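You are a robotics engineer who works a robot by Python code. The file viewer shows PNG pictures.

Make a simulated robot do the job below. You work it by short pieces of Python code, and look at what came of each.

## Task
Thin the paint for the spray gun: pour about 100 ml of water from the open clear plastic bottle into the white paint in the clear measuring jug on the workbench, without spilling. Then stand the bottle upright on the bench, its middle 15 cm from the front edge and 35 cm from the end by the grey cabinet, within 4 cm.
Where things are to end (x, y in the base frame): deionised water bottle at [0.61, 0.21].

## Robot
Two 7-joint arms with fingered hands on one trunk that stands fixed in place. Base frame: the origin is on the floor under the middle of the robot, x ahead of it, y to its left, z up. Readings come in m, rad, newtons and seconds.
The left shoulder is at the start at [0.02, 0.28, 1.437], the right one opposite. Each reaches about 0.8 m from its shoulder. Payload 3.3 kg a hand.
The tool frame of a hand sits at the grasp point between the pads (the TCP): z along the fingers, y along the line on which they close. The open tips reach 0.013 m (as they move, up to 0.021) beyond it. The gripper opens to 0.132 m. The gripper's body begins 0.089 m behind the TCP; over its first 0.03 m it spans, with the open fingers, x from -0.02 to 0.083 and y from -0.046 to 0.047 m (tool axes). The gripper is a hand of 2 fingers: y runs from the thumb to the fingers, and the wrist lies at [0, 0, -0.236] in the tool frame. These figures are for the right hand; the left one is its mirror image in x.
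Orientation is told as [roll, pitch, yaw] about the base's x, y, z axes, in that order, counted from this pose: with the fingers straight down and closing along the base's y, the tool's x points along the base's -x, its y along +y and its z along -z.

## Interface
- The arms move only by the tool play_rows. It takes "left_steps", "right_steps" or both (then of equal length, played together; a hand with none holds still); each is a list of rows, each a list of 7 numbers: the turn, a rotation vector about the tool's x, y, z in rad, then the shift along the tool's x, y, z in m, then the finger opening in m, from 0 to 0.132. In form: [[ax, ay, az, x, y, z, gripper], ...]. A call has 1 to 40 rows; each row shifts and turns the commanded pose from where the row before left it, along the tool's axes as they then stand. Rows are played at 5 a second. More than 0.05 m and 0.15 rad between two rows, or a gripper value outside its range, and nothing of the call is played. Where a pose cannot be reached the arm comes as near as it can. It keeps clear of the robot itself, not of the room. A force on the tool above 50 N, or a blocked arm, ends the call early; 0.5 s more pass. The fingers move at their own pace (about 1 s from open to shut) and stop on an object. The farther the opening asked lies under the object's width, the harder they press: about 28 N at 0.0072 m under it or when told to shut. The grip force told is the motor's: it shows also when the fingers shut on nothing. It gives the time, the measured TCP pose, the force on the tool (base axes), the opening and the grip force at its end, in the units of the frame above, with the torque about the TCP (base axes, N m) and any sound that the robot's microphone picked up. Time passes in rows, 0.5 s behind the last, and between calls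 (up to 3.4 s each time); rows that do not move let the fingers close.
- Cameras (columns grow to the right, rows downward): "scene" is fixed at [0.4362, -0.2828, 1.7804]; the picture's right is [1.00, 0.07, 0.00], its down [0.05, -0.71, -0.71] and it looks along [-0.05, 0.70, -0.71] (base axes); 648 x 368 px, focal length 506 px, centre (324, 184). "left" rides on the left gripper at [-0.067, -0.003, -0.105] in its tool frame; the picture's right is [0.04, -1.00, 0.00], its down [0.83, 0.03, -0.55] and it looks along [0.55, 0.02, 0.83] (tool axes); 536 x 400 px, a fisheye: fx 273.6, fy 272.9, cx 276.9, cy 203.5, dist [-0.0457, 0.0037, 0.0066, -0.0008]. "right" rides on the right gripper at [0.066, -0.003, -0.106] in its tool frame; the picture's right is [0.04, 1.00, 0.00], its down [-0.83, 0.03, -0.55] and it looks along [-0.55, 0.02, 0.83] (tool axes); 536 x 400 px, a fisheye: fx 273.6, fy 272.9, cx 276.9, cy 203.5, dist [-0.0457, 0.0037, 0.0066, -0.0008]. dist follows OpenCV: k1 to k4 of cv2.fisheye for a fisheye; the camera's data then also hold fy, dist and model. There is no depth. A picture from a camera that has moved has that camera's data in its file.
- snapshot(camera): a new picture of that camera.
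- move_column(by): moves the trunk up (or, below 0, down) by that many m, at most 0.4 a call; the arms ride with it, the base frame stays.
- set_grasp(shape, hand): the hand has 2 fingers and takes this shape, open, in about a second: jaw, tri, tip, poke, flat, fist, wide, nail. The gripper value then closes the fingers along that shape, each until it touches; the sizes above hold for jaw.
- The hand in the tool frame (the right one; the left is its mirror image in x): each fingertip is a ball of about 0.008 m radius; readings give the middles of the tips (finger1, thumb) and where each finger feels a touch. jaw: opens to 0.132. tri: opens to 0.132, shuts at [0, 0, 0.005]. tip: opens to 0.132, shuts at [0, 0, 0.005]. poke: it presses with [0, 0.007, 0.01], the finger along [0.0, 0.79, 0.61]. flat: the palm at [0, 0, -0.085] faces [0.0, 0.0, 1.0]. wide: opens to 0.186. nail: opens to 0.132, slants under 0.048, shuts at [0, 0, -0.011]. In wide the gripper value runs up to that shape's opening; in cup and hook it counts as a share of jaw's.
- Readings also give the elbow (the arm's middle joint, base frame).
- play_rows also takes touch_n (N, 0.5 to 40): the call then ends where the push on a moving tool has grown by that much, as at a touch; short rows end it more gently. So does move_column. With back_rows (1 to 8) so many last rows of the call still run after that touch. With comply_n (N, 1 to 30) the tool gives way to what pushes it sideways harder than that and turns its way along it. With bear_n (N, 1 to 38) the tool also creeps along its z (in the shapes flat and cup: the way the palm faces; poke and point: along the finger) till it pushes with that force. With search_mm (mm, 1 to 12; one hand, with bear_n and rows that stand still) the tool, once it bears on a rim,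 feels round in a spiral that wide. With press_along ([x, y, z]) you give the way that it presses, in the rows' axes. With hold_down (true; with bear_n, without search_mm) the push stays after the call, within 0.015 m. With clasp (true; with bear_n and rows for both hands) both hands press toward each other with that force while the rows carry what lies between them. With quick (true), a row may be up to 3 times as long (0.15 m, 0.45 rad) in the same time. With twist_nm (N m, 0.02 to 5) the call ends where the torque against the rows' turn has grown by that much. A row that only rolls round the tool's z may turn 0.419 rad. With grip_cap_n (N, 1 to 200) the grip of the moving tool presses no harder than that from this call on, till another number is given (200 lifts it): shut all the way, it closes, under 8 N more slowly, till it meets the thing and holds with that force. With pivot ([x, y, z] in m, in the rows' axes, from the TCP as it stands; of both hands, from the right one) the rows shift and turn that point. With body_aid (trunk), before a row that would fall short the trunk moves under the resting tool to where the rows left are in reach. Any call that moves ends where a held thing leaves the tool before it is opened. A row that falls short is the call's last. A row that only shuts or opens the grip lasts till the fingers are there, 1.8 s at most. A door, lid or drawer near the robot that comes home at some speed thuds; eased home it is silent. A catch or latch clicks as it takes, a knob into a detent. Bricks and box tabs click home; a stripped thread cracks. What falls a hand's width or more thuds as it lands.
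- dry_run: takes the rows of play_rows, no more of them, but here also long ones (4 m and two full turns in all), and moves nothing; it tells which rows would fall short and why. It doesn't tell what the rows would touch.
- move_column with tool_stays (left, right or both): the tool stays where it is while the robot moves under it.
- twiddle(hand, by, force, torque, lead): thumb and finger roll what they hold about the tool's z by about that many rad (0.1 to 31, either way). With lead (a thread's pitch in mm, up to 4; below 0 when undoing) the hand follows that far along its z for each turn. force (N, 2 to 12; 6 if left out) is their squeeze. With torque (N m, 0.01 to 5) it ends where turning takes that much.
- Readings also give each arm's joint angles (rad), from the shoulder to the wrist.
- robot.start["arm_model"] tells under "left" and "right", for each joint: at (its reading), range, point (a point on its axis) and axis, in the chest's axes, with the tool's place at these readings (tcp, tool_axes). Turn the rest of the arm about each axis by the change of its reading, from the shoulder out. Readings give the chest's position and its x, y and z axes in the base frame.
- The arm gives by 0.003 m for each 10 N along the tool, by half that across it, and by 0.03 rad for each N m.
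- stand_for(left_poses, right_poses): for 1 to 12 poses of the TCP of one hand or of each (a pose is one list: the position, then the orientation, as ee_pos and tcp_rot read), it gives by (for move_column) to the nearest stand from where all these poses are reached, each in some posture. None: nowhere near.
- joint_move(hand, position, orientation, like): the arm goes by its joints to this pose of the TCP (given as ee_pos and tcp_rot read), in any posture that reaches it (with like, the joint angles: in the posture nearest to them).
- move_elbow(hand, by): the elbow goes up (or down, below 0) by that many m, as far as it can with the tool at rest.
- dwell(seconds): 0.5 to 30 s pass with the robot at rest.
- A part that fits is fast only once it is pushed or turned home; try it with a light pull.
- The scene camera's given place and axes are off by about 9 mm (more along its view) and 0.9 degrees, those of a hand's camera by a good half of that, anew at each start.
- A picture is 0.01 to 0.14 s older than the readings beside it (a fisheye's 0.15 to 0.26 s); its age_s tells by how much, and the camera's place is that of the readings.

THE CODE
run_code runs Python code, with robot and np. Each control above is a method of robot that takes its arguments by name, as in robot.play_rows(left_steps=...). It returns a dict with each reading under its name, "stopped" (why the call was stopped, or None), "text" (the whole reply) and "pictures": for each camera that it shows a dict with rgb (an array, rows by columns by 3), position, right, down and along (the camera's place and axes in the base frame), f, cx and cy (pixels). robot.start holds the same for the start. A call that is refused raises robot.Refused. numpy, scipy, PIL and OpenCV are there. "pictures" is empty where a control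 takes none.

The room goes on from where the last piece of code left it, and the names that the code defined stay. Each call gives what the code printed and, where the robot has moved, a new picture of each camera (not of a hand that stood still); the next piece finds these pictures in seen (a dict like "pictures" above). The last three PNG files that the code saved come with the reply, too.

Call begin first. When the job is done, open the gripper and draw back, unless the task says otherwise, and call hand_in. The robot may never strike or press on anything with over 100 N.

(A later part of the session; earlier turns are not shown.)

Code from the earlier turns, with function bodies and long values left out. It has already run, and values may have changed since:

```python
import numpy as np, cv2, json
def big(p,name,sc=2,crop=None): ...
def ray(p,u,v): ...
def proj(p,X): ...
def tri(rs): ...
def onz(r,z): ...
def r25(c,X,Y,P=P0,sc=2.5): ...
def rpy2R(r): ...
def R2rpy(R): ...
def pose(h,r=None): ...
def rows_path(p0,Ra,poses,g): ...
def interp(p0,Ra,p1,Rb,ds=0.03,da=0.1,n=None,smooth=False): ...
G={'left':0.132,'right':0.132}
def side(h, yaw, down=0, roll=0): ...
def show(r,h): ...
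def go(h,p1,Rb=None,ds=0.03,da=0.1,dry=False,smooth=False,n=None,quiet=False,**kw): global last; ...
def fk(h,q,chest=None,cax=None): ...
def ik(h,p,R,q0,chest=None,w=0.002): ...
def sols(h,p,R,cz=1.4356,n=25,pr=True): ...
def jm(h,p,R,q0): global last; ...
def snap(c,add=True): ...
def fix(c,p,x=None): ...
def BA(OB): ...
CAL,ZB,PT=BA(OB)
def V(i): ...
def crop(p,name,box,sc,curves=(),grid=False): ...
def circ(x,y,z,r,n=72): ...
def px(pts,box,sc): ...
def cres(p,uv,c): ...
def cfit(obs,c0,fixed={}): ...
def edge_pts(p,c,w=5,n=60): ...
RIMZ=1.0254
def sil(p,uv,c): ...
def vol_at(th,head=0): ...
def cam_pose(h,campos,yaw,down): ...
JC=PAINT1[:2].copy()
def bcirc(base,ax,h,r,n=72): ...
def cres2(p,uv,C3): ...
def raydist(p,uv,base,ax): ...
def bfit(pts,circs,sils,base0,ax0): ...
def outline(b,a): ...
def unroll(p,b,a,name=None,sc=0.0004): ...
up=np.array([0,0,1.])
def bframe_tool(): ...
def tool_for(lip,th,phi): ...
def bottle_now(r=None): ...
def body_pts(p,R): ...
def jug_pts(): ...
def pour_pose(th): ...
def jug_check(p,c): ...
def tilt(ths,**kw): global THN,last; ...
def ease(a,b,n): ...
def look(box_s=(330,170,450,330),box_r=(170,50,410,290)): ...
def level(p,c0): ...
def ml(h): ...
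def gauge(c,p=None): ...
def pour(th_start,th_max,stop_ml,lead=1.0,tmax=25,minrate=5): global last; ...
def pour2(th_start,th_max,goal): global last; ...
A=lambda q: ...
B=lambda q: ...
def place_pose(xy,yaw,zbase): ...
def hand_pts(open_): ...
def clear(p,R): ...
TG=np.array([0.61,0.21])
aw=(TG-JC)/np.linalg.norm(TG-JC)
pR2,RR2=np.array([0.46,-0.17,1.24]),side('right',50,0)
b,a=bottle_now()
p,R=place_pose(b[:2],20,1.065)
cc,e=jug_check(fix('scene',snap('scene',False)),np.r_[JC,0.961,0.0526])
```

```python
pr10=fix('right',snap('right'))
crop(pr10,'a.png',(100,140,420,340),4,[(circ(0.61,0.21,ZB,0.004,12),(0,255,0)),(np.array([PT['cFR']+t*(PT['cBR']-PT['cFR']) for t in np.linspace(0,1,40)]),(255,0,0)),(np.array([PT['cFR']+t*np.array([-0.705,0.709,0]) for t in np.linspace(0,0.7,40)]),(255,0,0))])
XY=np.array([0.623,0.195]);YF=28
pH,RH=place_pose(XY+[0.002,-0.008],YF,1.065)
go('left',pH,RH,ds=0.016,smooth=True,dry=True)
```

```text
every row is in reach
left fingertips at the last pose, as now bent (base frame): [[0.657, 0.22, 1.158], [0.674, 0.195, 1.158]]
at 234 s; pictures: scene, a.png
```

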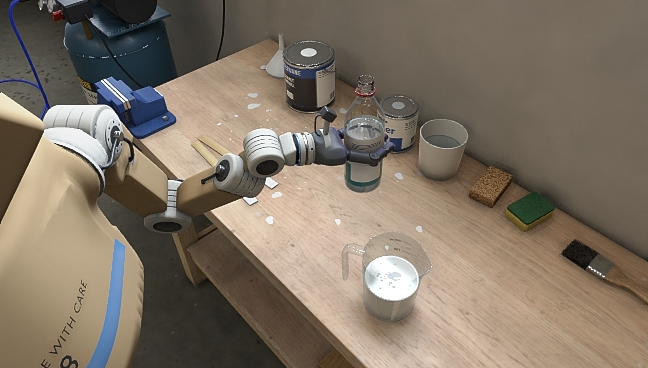

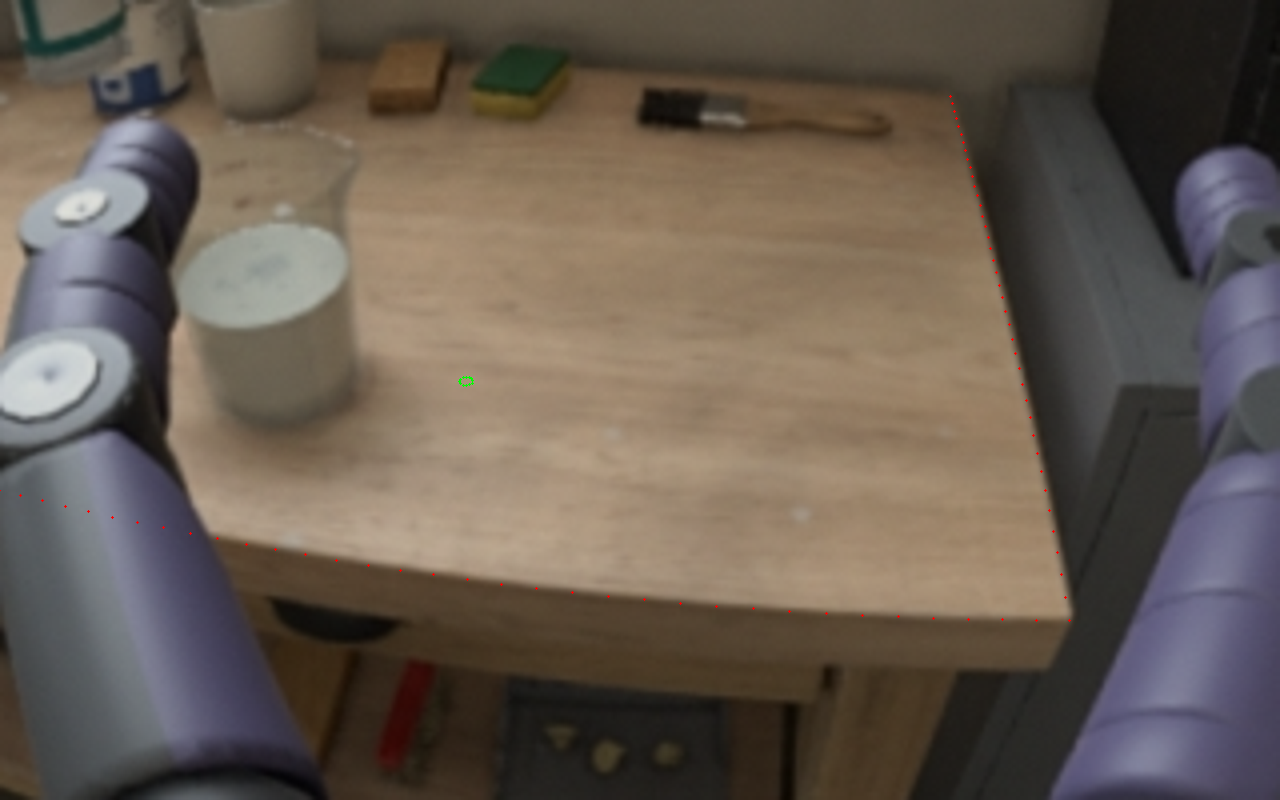

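```python
go('left',pH,RH,ds=0.016,smooth=True)
last=robot.move_column(by=-0.16,tool_stays='left');show(last,'left');show(last,'right');print(last['chest position'])
pD,RD=place_pose(XY,YF,ZB)
go('left',pD,RD,ds=0.012,dry=True)
```

```text
left pos [0.6629, 0.212, 1.1577] rot [-0.056, -1.443, 0.538] F [0.1, -0.8, -6.6] T [0.12, -0.24, -0.02] w 0.0291 gf 28.1 q [0.859, -0.22, -0.707, 1.075, 1.234, -0.597, 1.442] el [0.2456, 0.1983, 1.1275] stop None
  err [-0.0026  0.0005 -0.0012] 0.0082
left pos [0.6635, 0.2114, 1.1582] rot [-0.065, -1.443, 0.548] F [-0.2, -1.0, -6.8] T [0.11, -0.2, -0.01] w 0.0289 gf 27.7 q [1.25, -0.276, -0.66, 1.117, 1.452, -0.848, 1.051] el [0.294, 0.184, 1.0583] stop None
right pos [0.4595, -0.1733, 1.0833] rot [3.051, 1.565, 0.78] F [0.4, 0.8, -0.1] T [-0.01, -0.01, 0.0] w 0.1314 gf 0.0 q [0.403, 0.764, 0.007, 2.271, -0.792, -0.105, 2.843] el [0.1314, -0.4828, 0.948] stop None
[0.0149, -0.0015, 1.1364]
every row is in reach
left fingertips at the last pose, as now bent (base frame): [[0.657, 0.228, 0.974], [0.674, 0.204, 0.974]]
at 244 s; pictures: scene, right, left
```

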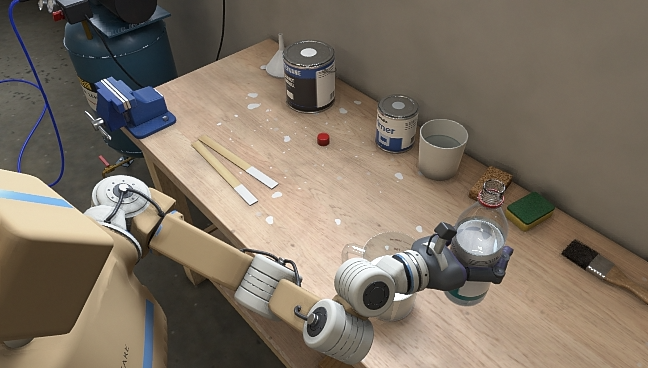

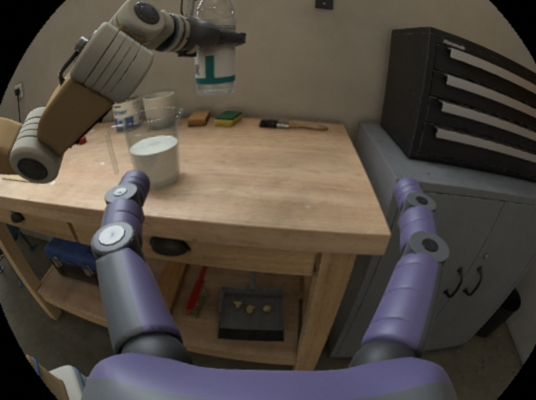

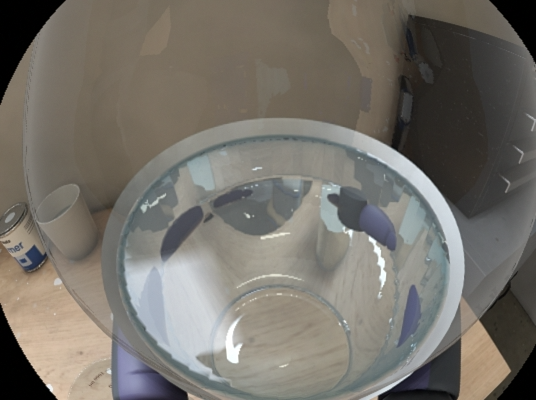

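```python
XYd=XY+[0.003,-0.008]
p,R=place_pose(XYd,YF,0.965)
go('left',p,R,ds=0.012,smooth=True,touch_n=4)
def look2():
    ps=fix('scene',snap('scene',False));pr=fix('right',snap('right',False));pl=fix('left',snap('left',False));b,a=bottle_now();p,R=pose('left')
    print('base',b,'tilt',np.degrees(np.arccos(a[2])).round(2),'clear',clear(p,R))
    ol=[(bcirc(b,a,h,r,32),(255,255,0)) for h,r in ((0.024,0.037),(0.2416,0.0138))]+[(circ(*JC,RIMZ,0.059,40),(255,0,0)),(p+hand_pts(0)[:50]@R.T,(0,255,0))]
    crop(ps,'a.png',(330,190,530,368),5.5,ol);crop(pr,'b.png',(80,0,280,210),5,ol);crop(pl,'c.png',(0,150,300,400),3.5,ol);return ps,pr
_=look2()
```

```text
left pos [0.6665, 0.2119, 1.0569] rot [-0.091, -1.439, 0.572] F [-0.4, 0.1, -5.1] T [0.12, -0.23, -0.01] w 0.0289 gf 28.0 q [1.007, -0.229, -0.712, 1.155, 1.342, -0.716, 1.267] el [0.269, 0.1969, 0.9934] stop None
  err [ 0.      0.0004 -0.002 ] 0.007
base [0.6259 0.1876 0.963 ] tilt 0.06 clear [np.float64(0.032), np.float64(0.032), np.float64(0.048)]
at 249 s; pictures: scene, right, left, a.png, b.png, c.png
```

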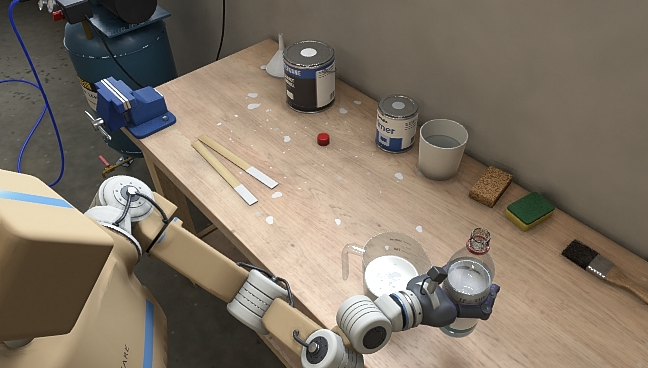

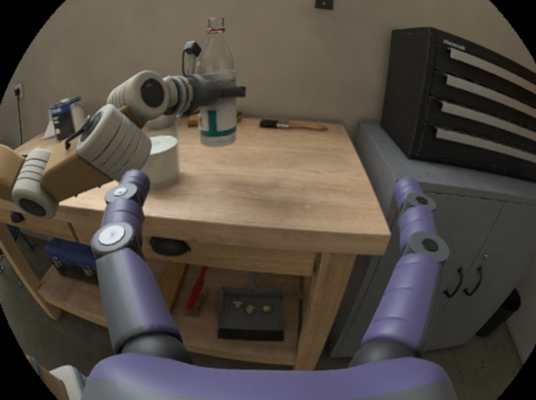

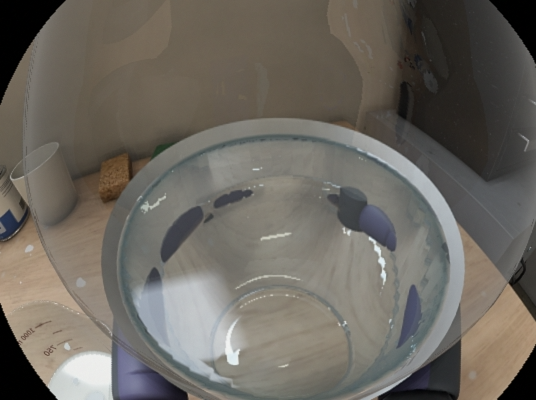

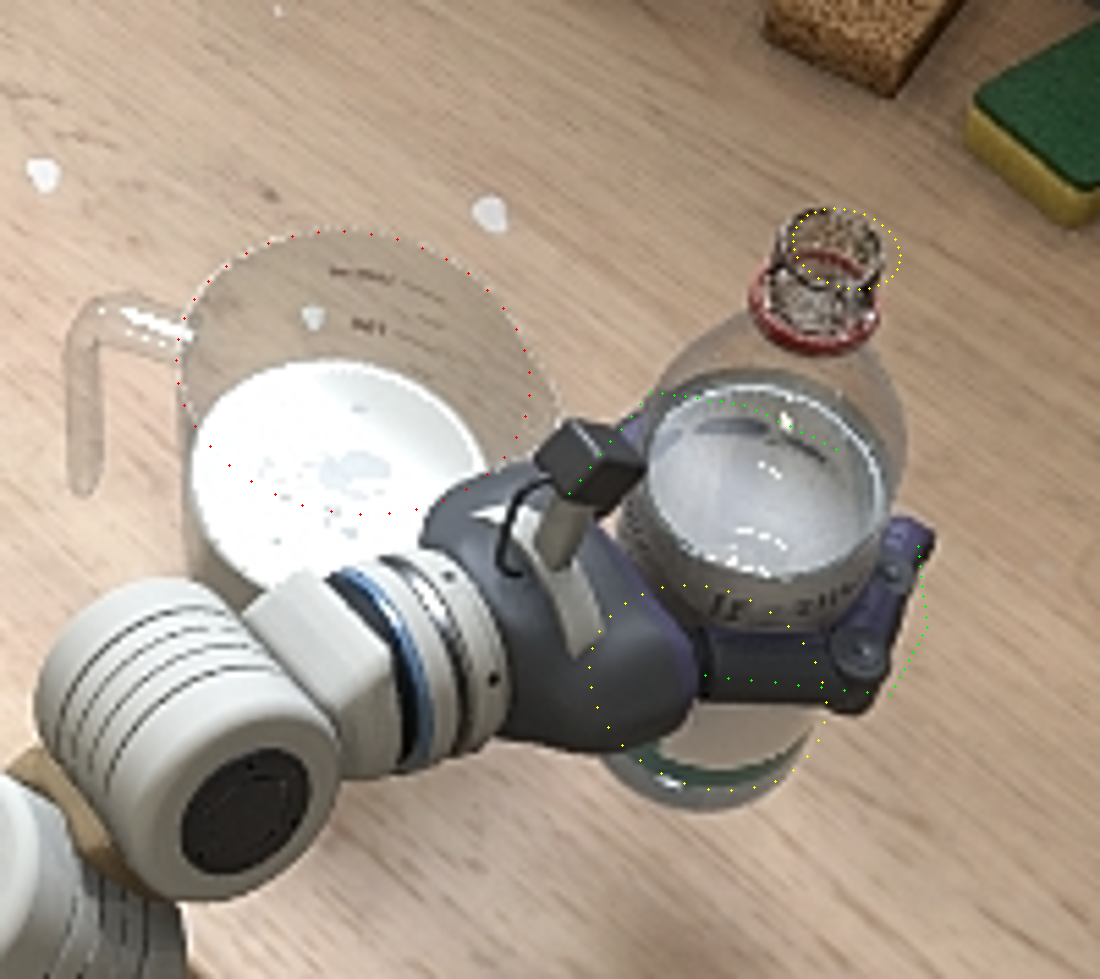

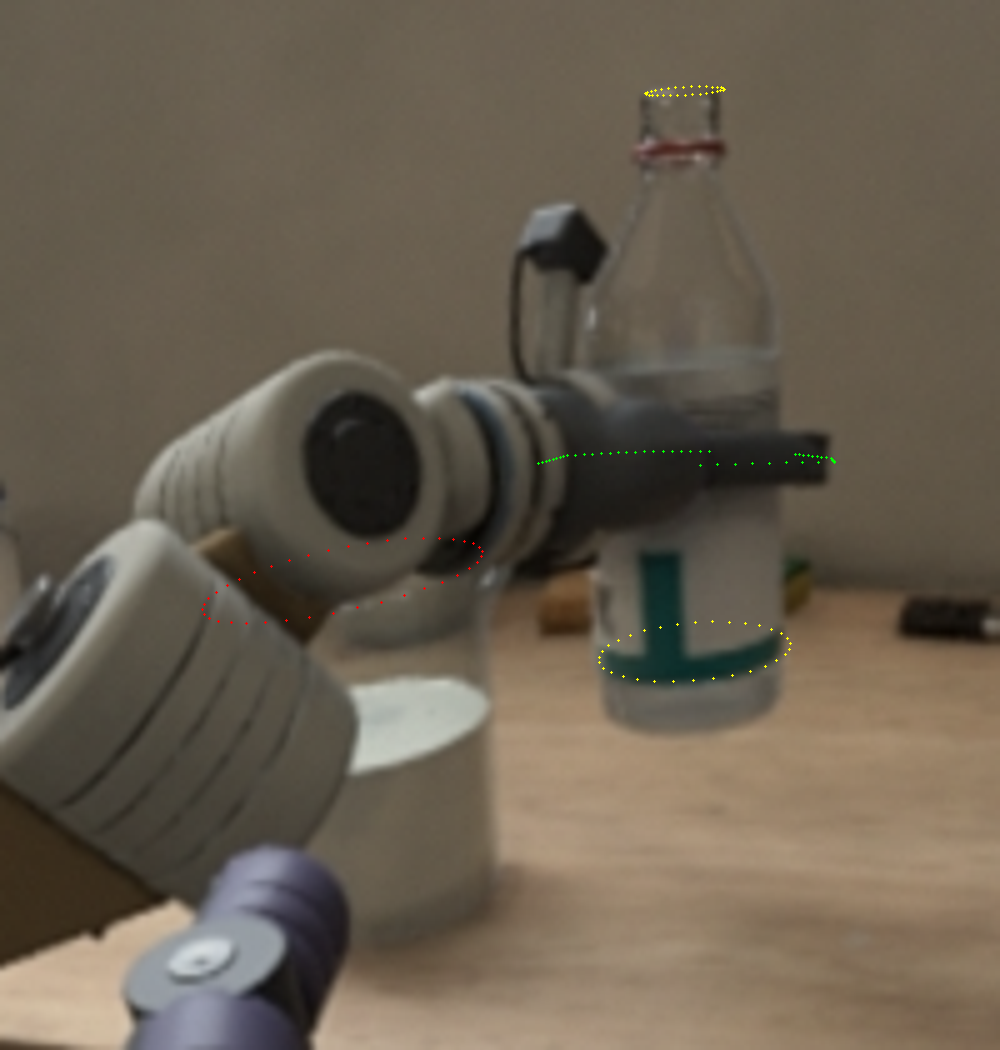

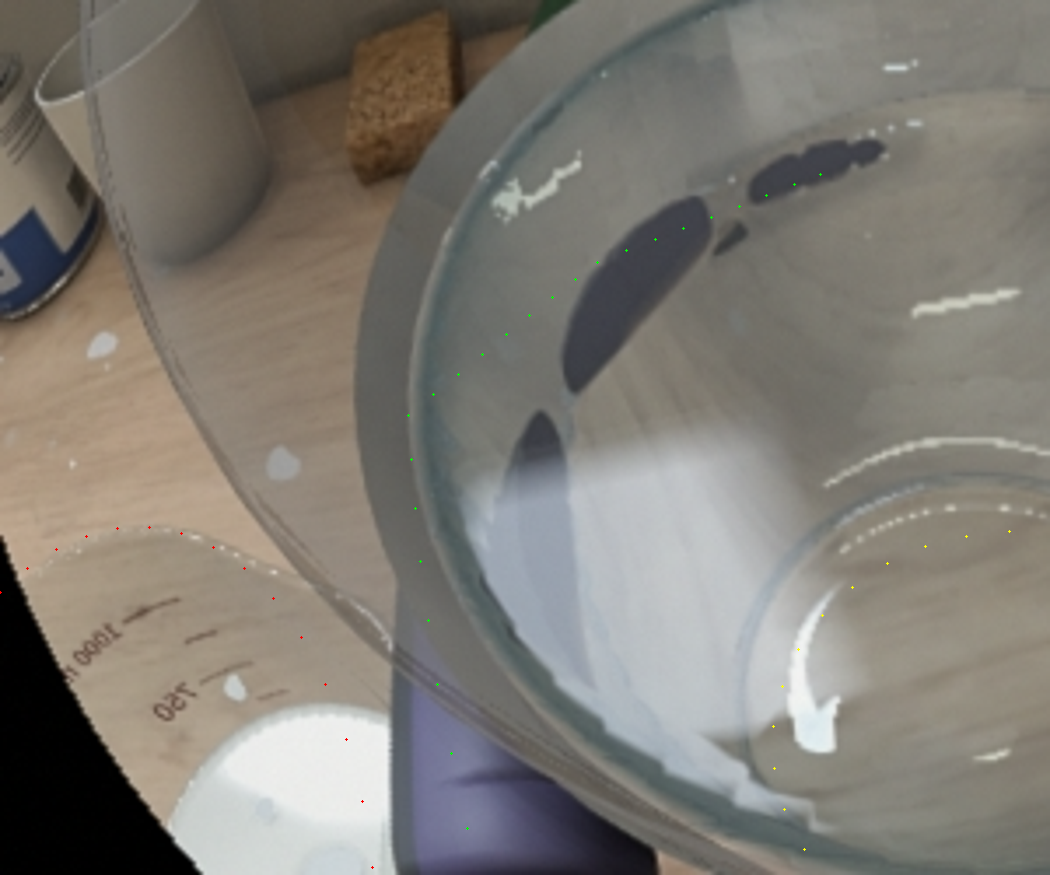

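```python
q=np.array(last['left_joint angles']);pr=fix('right',snap('right',False));ps=fix('scene',snap('scene',False))
p,R,pts,axs=fk('left',q);print(p,pose('left')[0]);print(pts[3:6],axs[4])
def drum(pts,axs):
    a=axs[4];c=pts[4]
    return np.vstack([bcirc(c,a,h,0.042,24) for h in (-0.09,-0.045,0,0.02)])
crop(pr,'b.png',(0,40,240,240),4,[(bcirc(pts[4],axs[4],h,0.042,40),col) for h,col in ((0,(255,0,0)),(0.04,(0,255,0)),(-0.04,(0,0,255)),(0.08,(0,255,255)),(-0.08,(255,255,0)))])
qf,e=ik('left',pD,RD,q);_,_,pf,af=fk('left',qf);print(qf,e,pf[3:6],af[4])
```

```text
[0.6651 0.2082 1.0921] [0.6665 0.2119 1.0569]
[[0.2783 0.1919 1.006 ]
 [0.4127 0.0597 1.0731]
 [0.4562 0.0996 1.1123]] [-0.6422 -0.0508  0.7648]
[ 0.799  -0.183  -0.7289  1.0782  1.2161 -0.5871  1.507 ] 1.1540639935980715e-05 [[0.2483 0.2046 0.955 ]
 [0.4017 0.0775 0.9735]
 [0.4565 0.1097 1.0046]] [-0.4182 -0.1511  0.8957]
at 249 s; pictures: b.png
```

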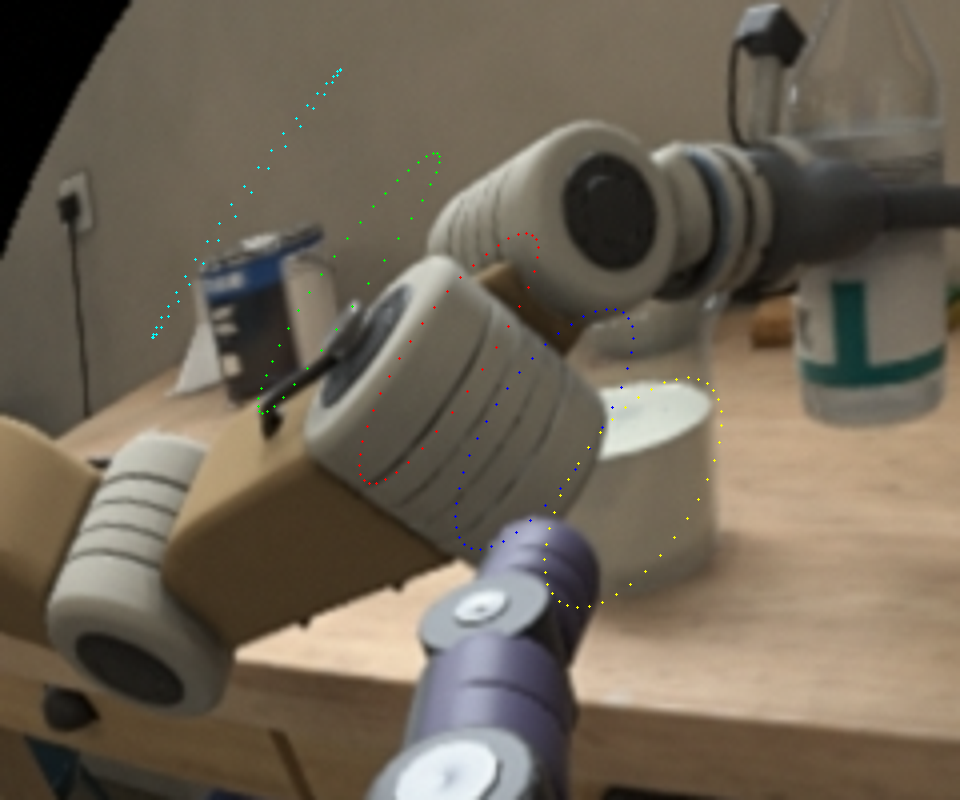

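```python
p,R=place_pose(XYd,YF,ZB+0.018)
go('left',p,R,ds=0.008,smooth=True,touch_n=3.5)
if not last['stopped']:
    p,R=place_pose(XY,YF,ZB+0.010)
    go('left',p,R,ds=0.003,touch_n=3.5)
last=robot.dwell(seconds=2);print(last['left_mean force'])
ps11,pr11=look2()
```

```text
left pos [0.6657, 0.2125, 0.9942] rot [-0.051, -1.44, 0.542] F [-0.7, 0.0, -5.5] T [0.13, -0.23, 0.02] w 0.0288 gf 28.1 q [0.888, -0.227, -0.71, 1.082, 1.257, -0.595, 1.426] el [0.2514, 0.1961, 0.9673] stop None
  err [-0.0008  0.001   0.0027] 0.0051
left pos [0.664, 0.2201, 0.9822] rot [-0.107, -1.441, 0.599] F [-0.1, -0.5, -5.7] T [0.13, -0.22, 0.0] w 0.0288 gf 27.9 q [0.862, -0.194, -0.733, 1.096, 1.246, -0.597, 1.471] el [0.2492, 0.2063, 0.9577] stop None
  err [ 0.0005  0.0006 -0.0013] 0.0057
[0.06, 0.25, -5.68]
base [0.6236 0.1952 0.8886] tilt 0.3 clear [np.float64(0.017), np.float64(0.017), np.float64(0.04)]
at 256 s; pictures: scene, left, a.png, b.png, c.png
```

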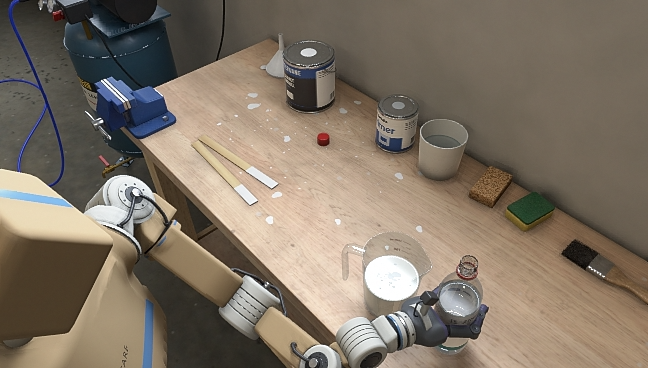

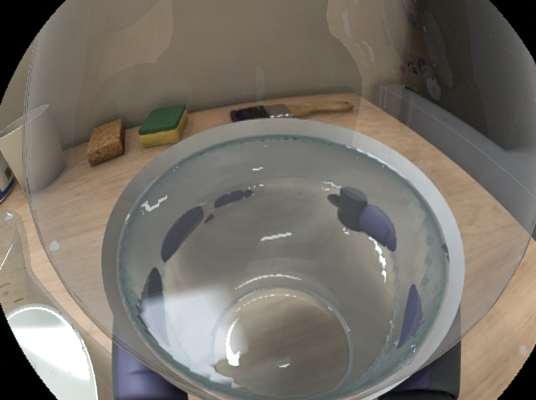

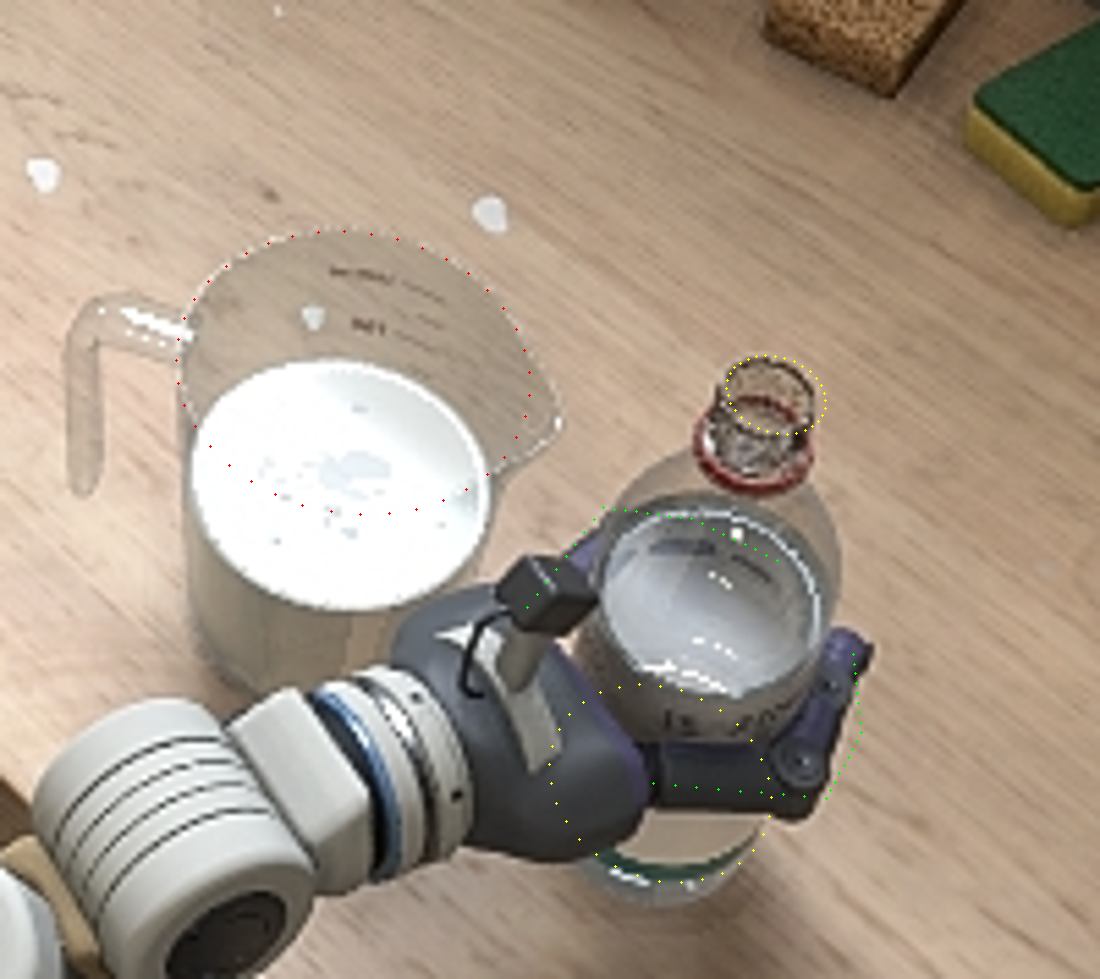

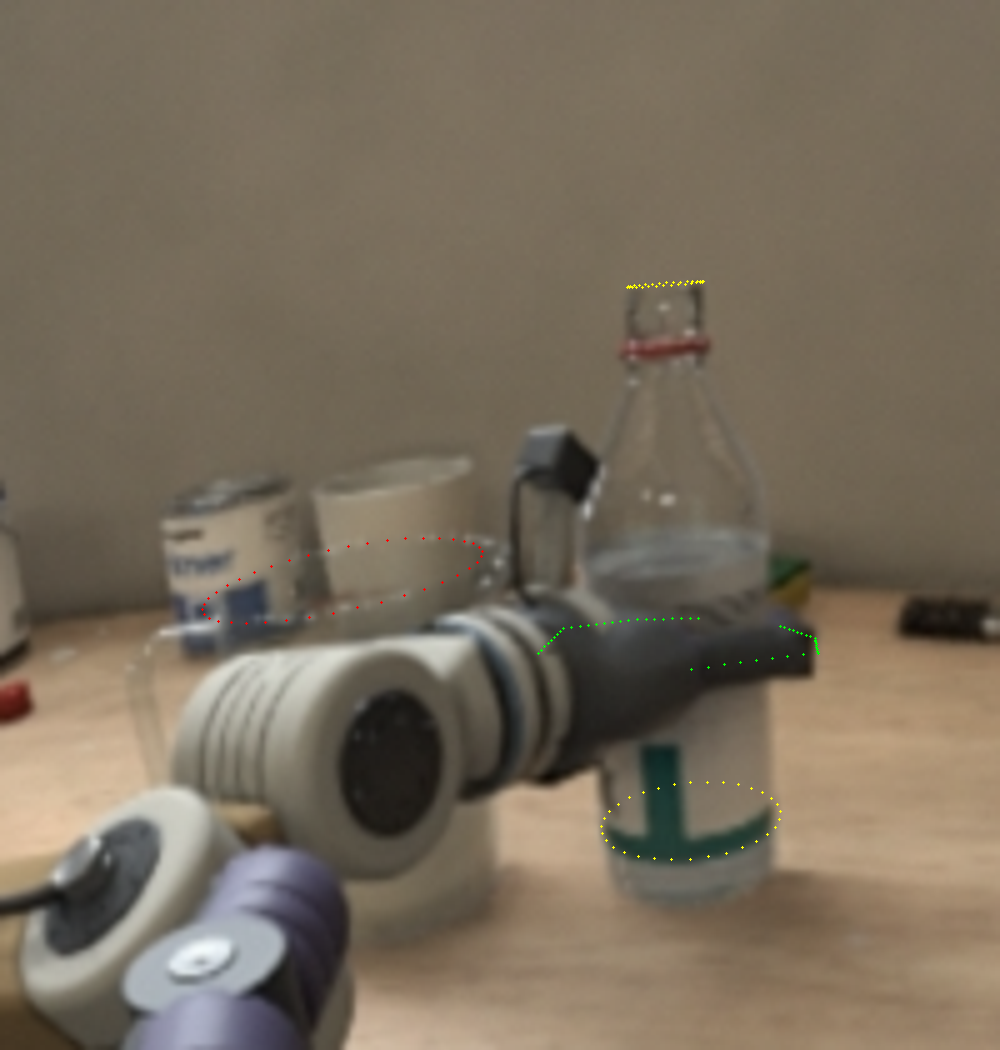

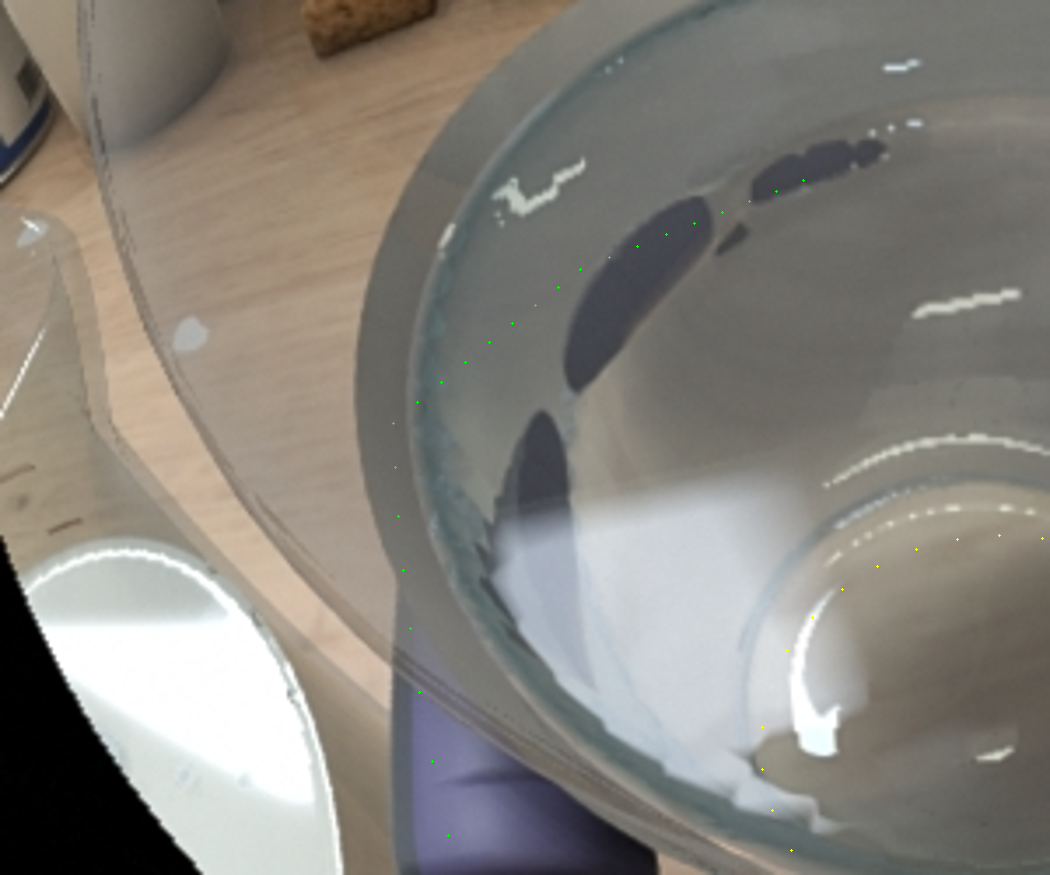

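```python
p,R=place_pose(XY,YF,ZB-0.007)
go('left',p,R,ds=0.001,touch_n=3.5)
last=robot.dwell(seconds=2);print(last['left_mean force'],last['left_ft_torque'],bottle_now())
```

```text
left pos [0.6634, 0.2187, 0.9769] rot [-0.108, -1.439, 0.596] F [0.3, -0.2, -5.5] T [0.09, -0.2, -0.01] w 0.0288 gf 27.9 q [0.85, -0.194, -0.731, 1.094, 1.241, -0.588, 1.48] el [0.2501, 0.2009, 0.9541] stop stopped in row 9 (left hand): the force on the tool changed by as much as was asked; the commanded pose now lies on the row's line, as far along as the tool got
  err [-0.0001 -0.0008  0.0104] 0.0033
[0.19, -0.07, -5.79] [0.08, -0.19, 0.0] (array([0.6229, 0.194 , 0.8833]), array([0.0003, 0.0011, 1.    ]))
at 260 s; pictures: scene, left
```

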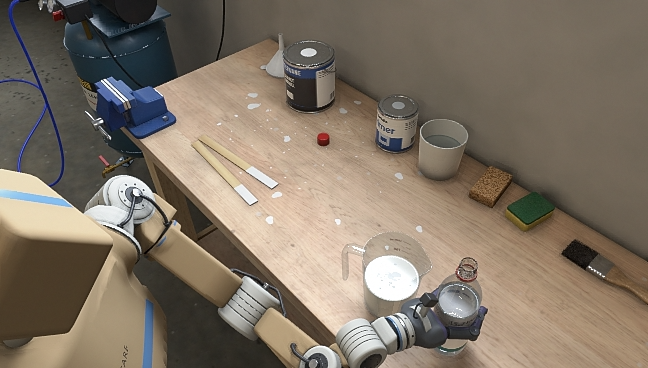

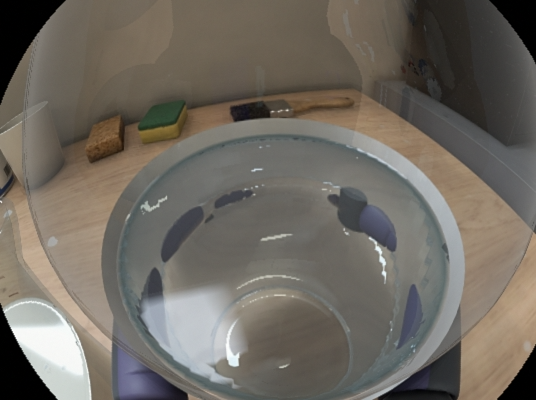

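```python
for i in range(10):
    R=pose('left')[1];d=R.T@np.array([0,0,-0.0007])
    last=robot.play_rows(left_steps=[[0,0,0,*map(float,d),G['left']]]+[[0,0,0,0,0,0,G['left']]]*5)
    f=last['left_mean force'];print(f,last['left_ft_torque'],bottle_now()[0],last['stopped'])
    if f[2]>-1.2: break
```

```text
[0.64, 0.79, -2.56] [0.03, -0.12, -0.02] [0.6224 0.1937 0.8827] None
[0.48, 0.58, -0.61] [-0.03, -0.01, -0.02] [0.6232 0.1942 0.8822] None
at 263 s; pictures: scene
```

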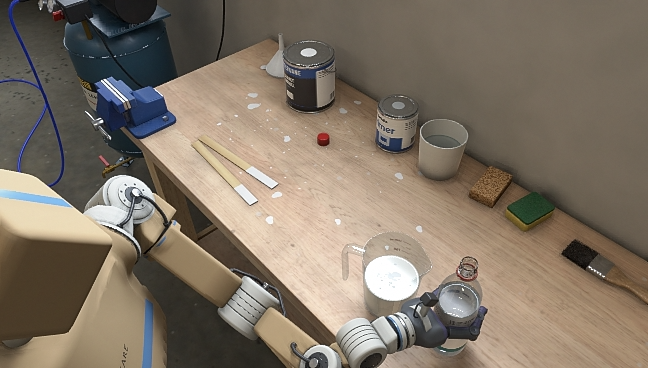

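```python
last=robot.play_rows(left_steps=[[0,0,0,0,0,0,0.01]]*4,grip_cap_n=8);show(last,'left')
last=robot.play_rows(left_steps=[[0,0,0,0,0,0,g] for g in (0.026,0.030,0.034,0.038,0.043,0.048,0.054,0.06,0.068,0.076,0.085,0.095,0.105,0.105,0.105)]);G['left']=0.105
show(last,'left');print(last['left_mean force'],last.get('left_touch'))
ps12,pr12=look2()
```

```text
left pos [0.6637, 0.2191, 0.9758] rot [-0.094, -1.429, 0.584] F [-1.6, -0.4, 0.8] T [-0.08, -0.04, -0.02] w 0.0268 gf 8.3 q [0.85, -0.194, -0.724, 1.094, 1.237, -0.597, 1.475] el [0.2465, 0.2039, 0.9577] stop None
left pos [0.6642, 0.2194, 0.9758] rot [-0.081, -1.42, 0.572] F [0.0, -0.1, 0.0] T [-0.01, 0.01, 0.0] w 0.1025 gf 0.0 q [0.853, -0.197, -0.719, 1.096, 1.237, -0.604, 1.468] el [0.2469, 0.2043, 0.9589] stop None
[-0.11, 0.04, -0.18] None
base [0.6223 0.1939 0.8828] tilt 1.08 clear [np.float64(0.018), np.float64(0.018), np.float64(0.042)]
at 276 s; pictures: scene, left, a.png, b.png, c.png
```

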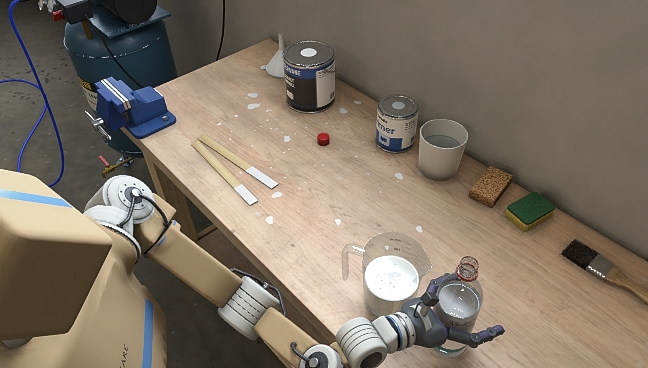

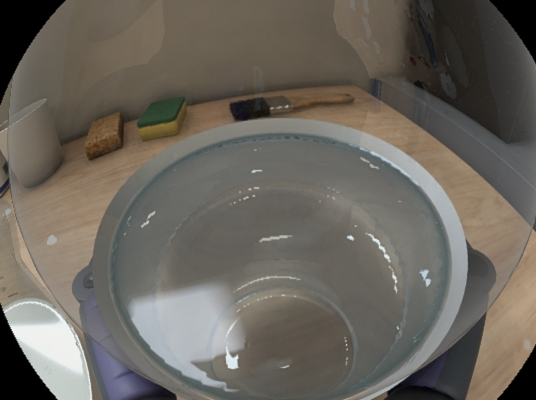

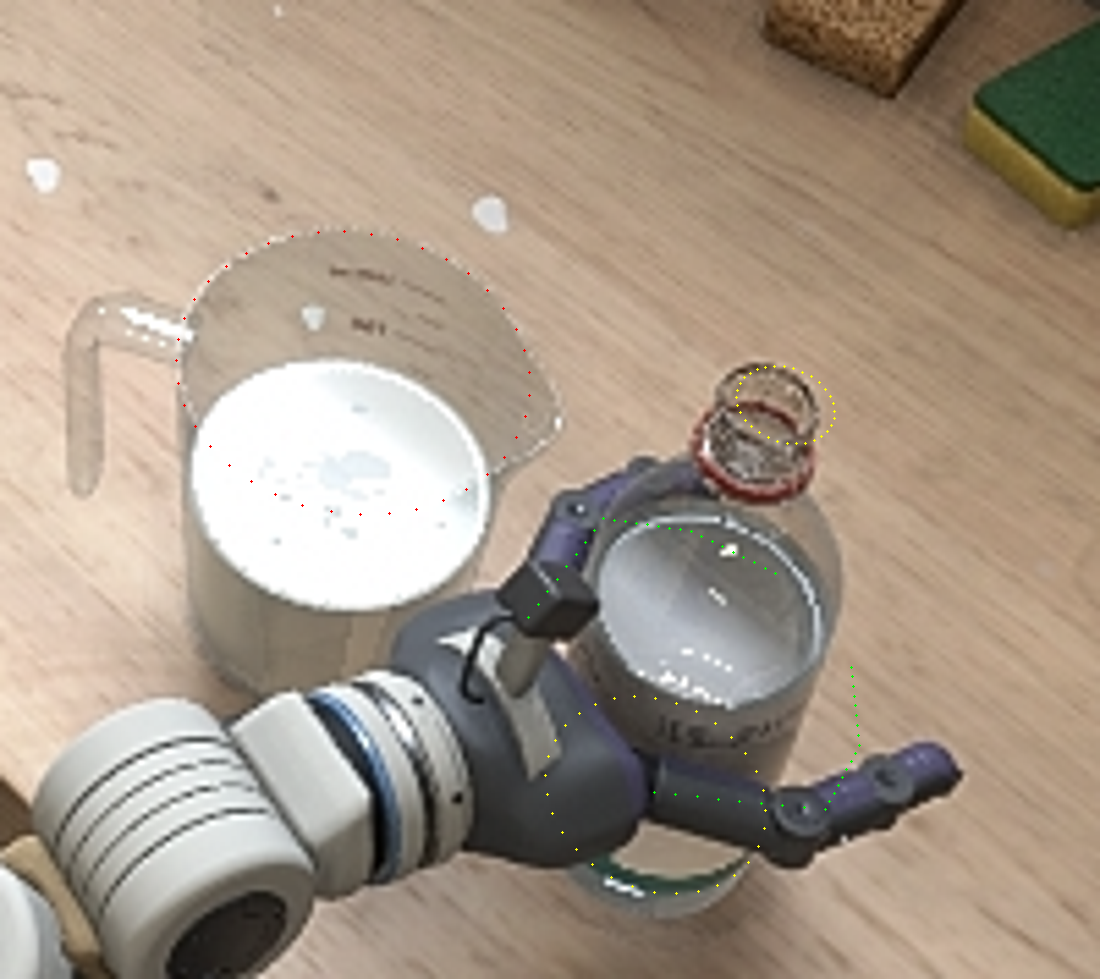

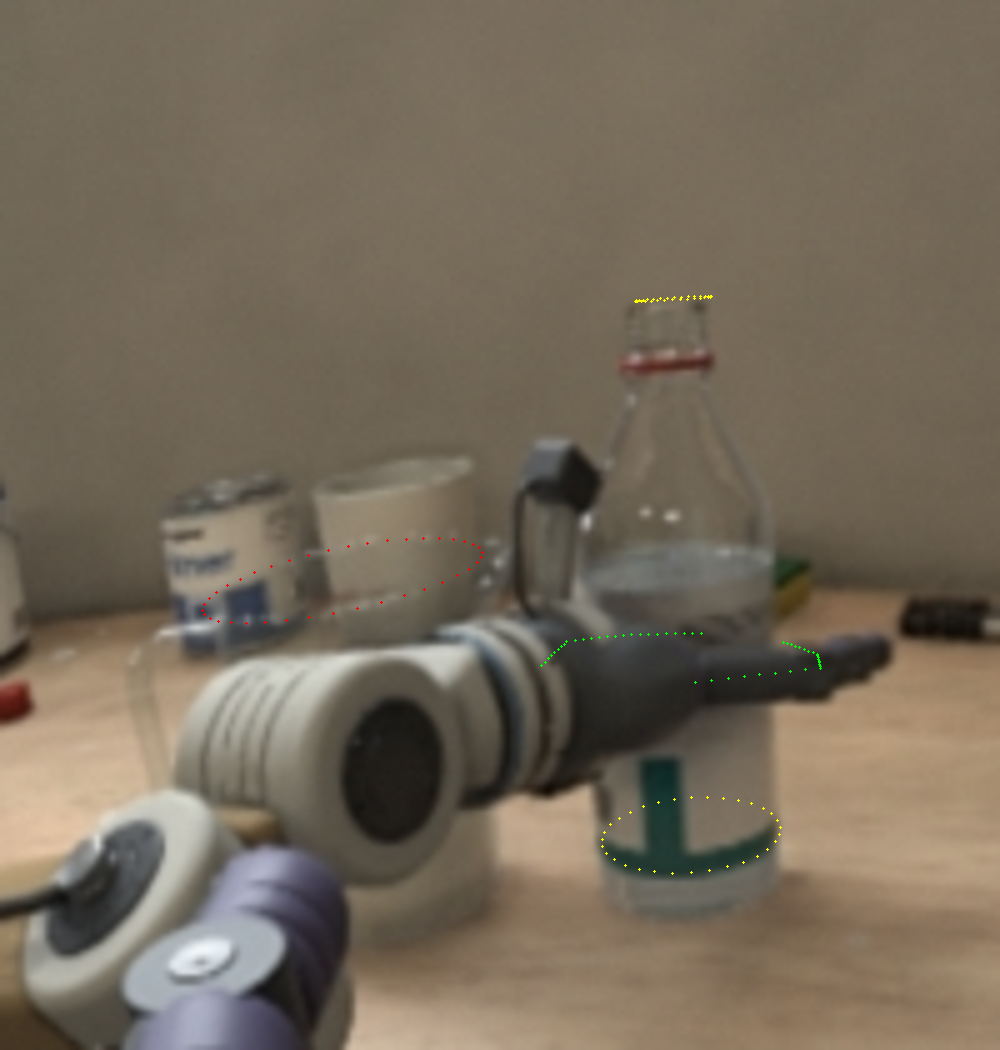

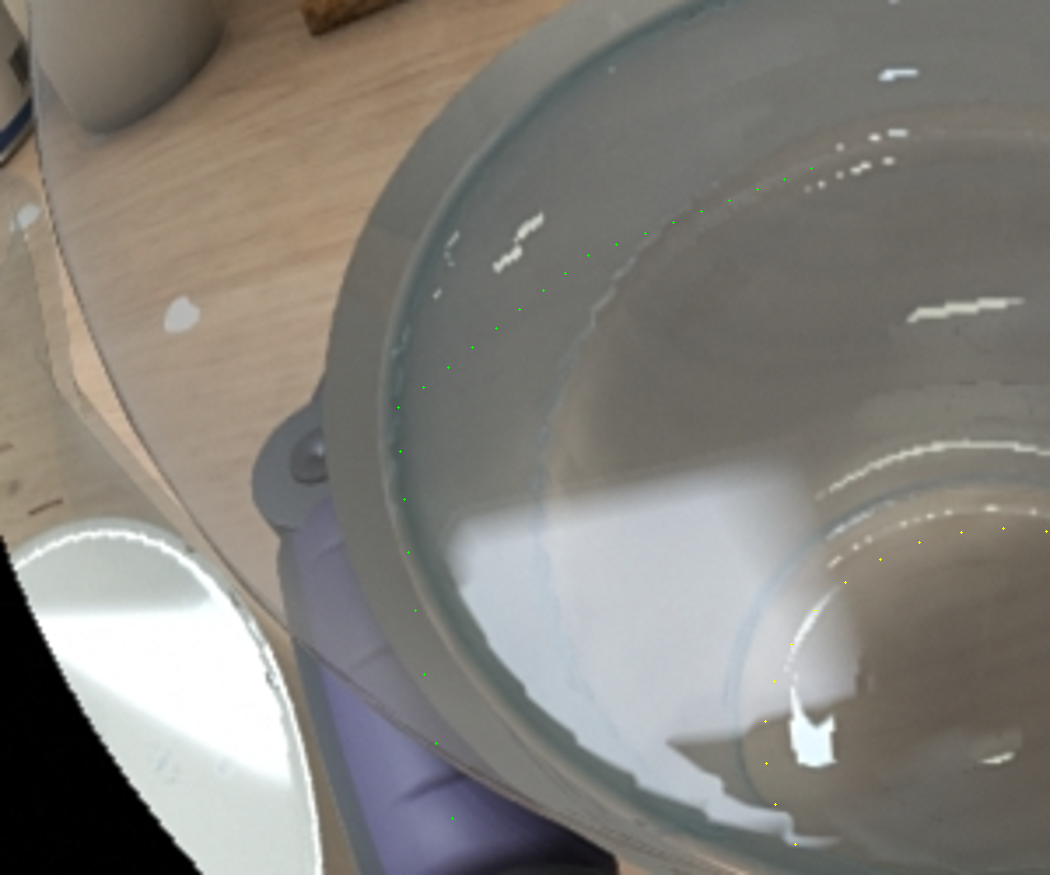

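```python
p,R=pose('left');fw=np.array([np.cos(np.radians(YF)),np.sin(np.radians(YF)),0]);rt=np.array([fw[1],-fw[0],0])
p1=p-fw*0.015+rt*0.005
print([clear(p1+up*h,R)[:2] for h in (0,0.03,0.045,0.06)])
go('left',p1,R,ds=0.003)
go('left',p1+up*0.2,R,ds=0.01,dry=True)
go('left',p1+up*0.085,R,ds=0.008,smooth=True,touch_n=3.5)
```

```text
[[np.float64(0.017), np.float64(0.015)], [np.float64(0.014), np.float64(0.013)], [np.float64(0.014), np.float64(0.009)], [np.float64(0.019), np.float64(0.015)]]
left pos [0.6533, 0.205, 0.9767] rot [-0.109, -1.434, 0.6] F [0.2, -0.3, -0.1] T [0.01, -0.02, -0.01] w 0.1025 gf 0.0 q [0.833, -0.223, -0.745, 1.117, 1.288, -0.581, 1.438] el [0.2465, 0.1991, 0.9543] stop None
  err [-0.     -0.0029  0.0009] 0.0146
every row is in reach
left fingertips at the last pose, as now bent (base frame): [[0.629, 0.264, 1.174], [0.686, 0.157, 1.175]]
left pos [0.6529, 0.2092, 1.0598] rot [-0.071, -1.424, 0.562] F [-0.4, -0.3, -0.1] T [0.02, 0.0, -0.03] w 0.1025 gf 0.0 q [0.991, -0.246, -0.709, 1.206, 1.408, -0.716, 1.185] el [0.2677, 0.1913, 0.994] stop None
  err [-0.0004  0.0013 -0.001 ] 0.0043
at 282 s; pictures: scene, left
```

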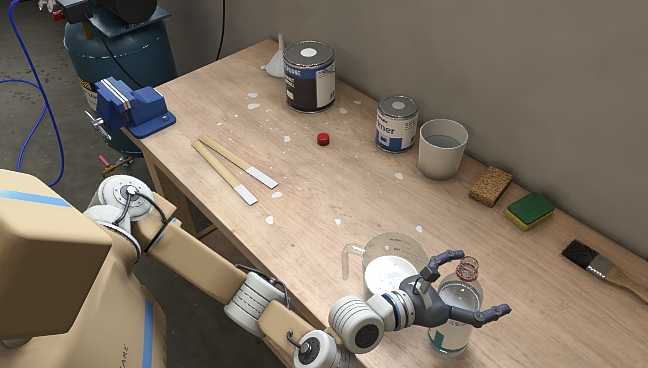

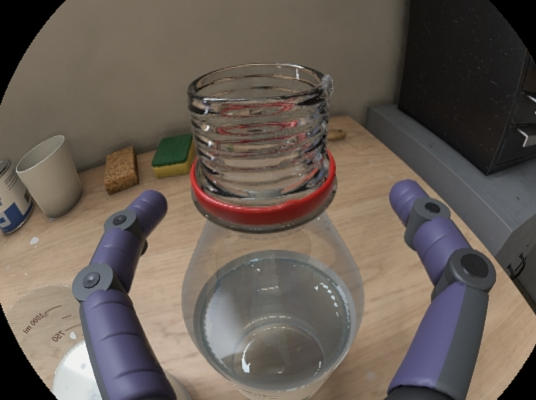

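```python
G['left']=0.132
p,R=pose('left')
go('left',p+up*0.10,R,ds=0.012,smooth=True)
last=robot.move_column(by=0.16);show(last,'left');show(last,'right')
go('left',[0.47,0.42,1.30],side('left',0,25),dry=True)
```

```text
left pos [0.6525, 0.2091, 1.114] rot [-0.075, -1.424, 0.56] F [0.8, -0.2, 0.2] T [-0.01, -0.02, 0.0] w 0.1316 gf 0.1 q [1.117, -0.286, -0.651, 1.199, 1.466, -0.763, 1.038] el [0.2816, 0.1795, 1.0236] stop None
  err [-0.0004 -0.0001 -0.0458] 0.006
left pos [0.6479, 0.2092, 1.2971] rot [-0.232, -1.453, 0.719] F [0.2, -0.8, -0.2] T [0.0, -0.01, -0.02] w 0.1316 gf 0.1 q [1.122, -0.279, -0.663, 1.196, 1.471, -0.777, 1.044] el [0.2762, 0.1814, 1.1971] stop None
right pos [0.4585, -0.1716, 1.2405] rot [-2.878, 1.566, 1.13] F [0.0, 0.7, -0.3] T [0.01, -0.01, 0.0] w 0.1314 gf 0.0 q [0.389, 0.777, -0.04, 2.234, -0.759, -0.098, 2.824] el [0.1261, -0.4815, 1.112] stop None
left hand would fall short: row 1, 2, 3, 4, 5, 6, 7, 8, 9, 10 (row 1: the arm would meet the robot's body; short by 0.028 m and 0.052 rad; another posture of the arm reaches the last pose; with body_aid the robot looks for a place from which the rows are in reach)
left fingertips at the last pose, as now bent (base frame): [[0.472, 0.494, 1.298], [0.472, 0.345, 1.298]]
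at 286 s; pictures: scene, right, left
```

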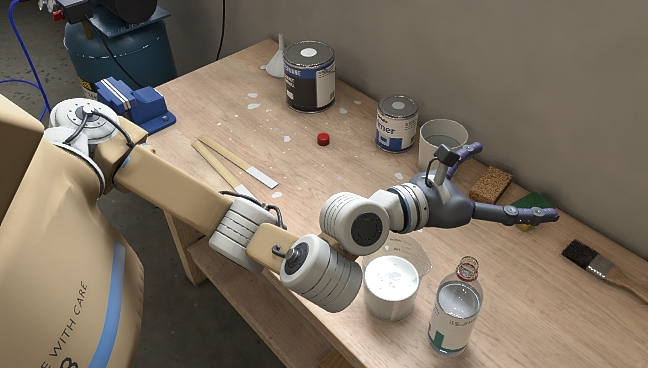

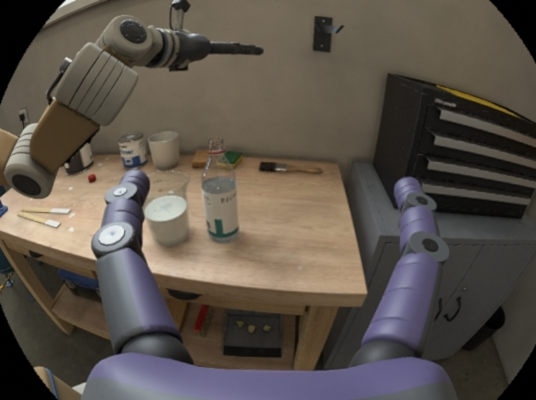

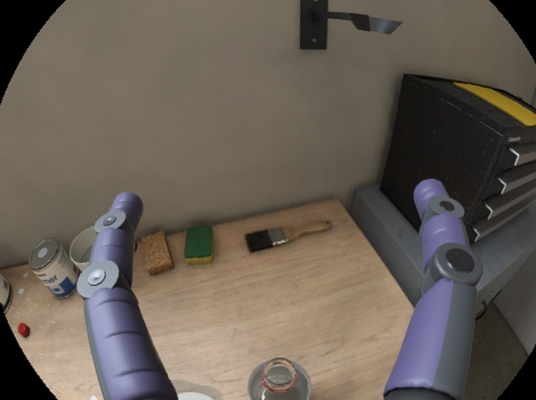

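```python
p,R=pose('left')
go('left',[0.62,0.33,1.27],side('left',10,8),dry=True)
go('left',p+[0,0,-0.03],R,dry=True)
```

```text
every row is in reach
left fingertips at the last pose, as now bent (base frame): [[0.61, 0.403, 1.27], [0.636, 0.257, 1.27]]
every row is in reach
left fingertips at the last pose, as now bent (base frame): [[0.615, 0.277, 1.265], [0.685, 0.145, 1.27]]
at 286 s; pictures: scene
```

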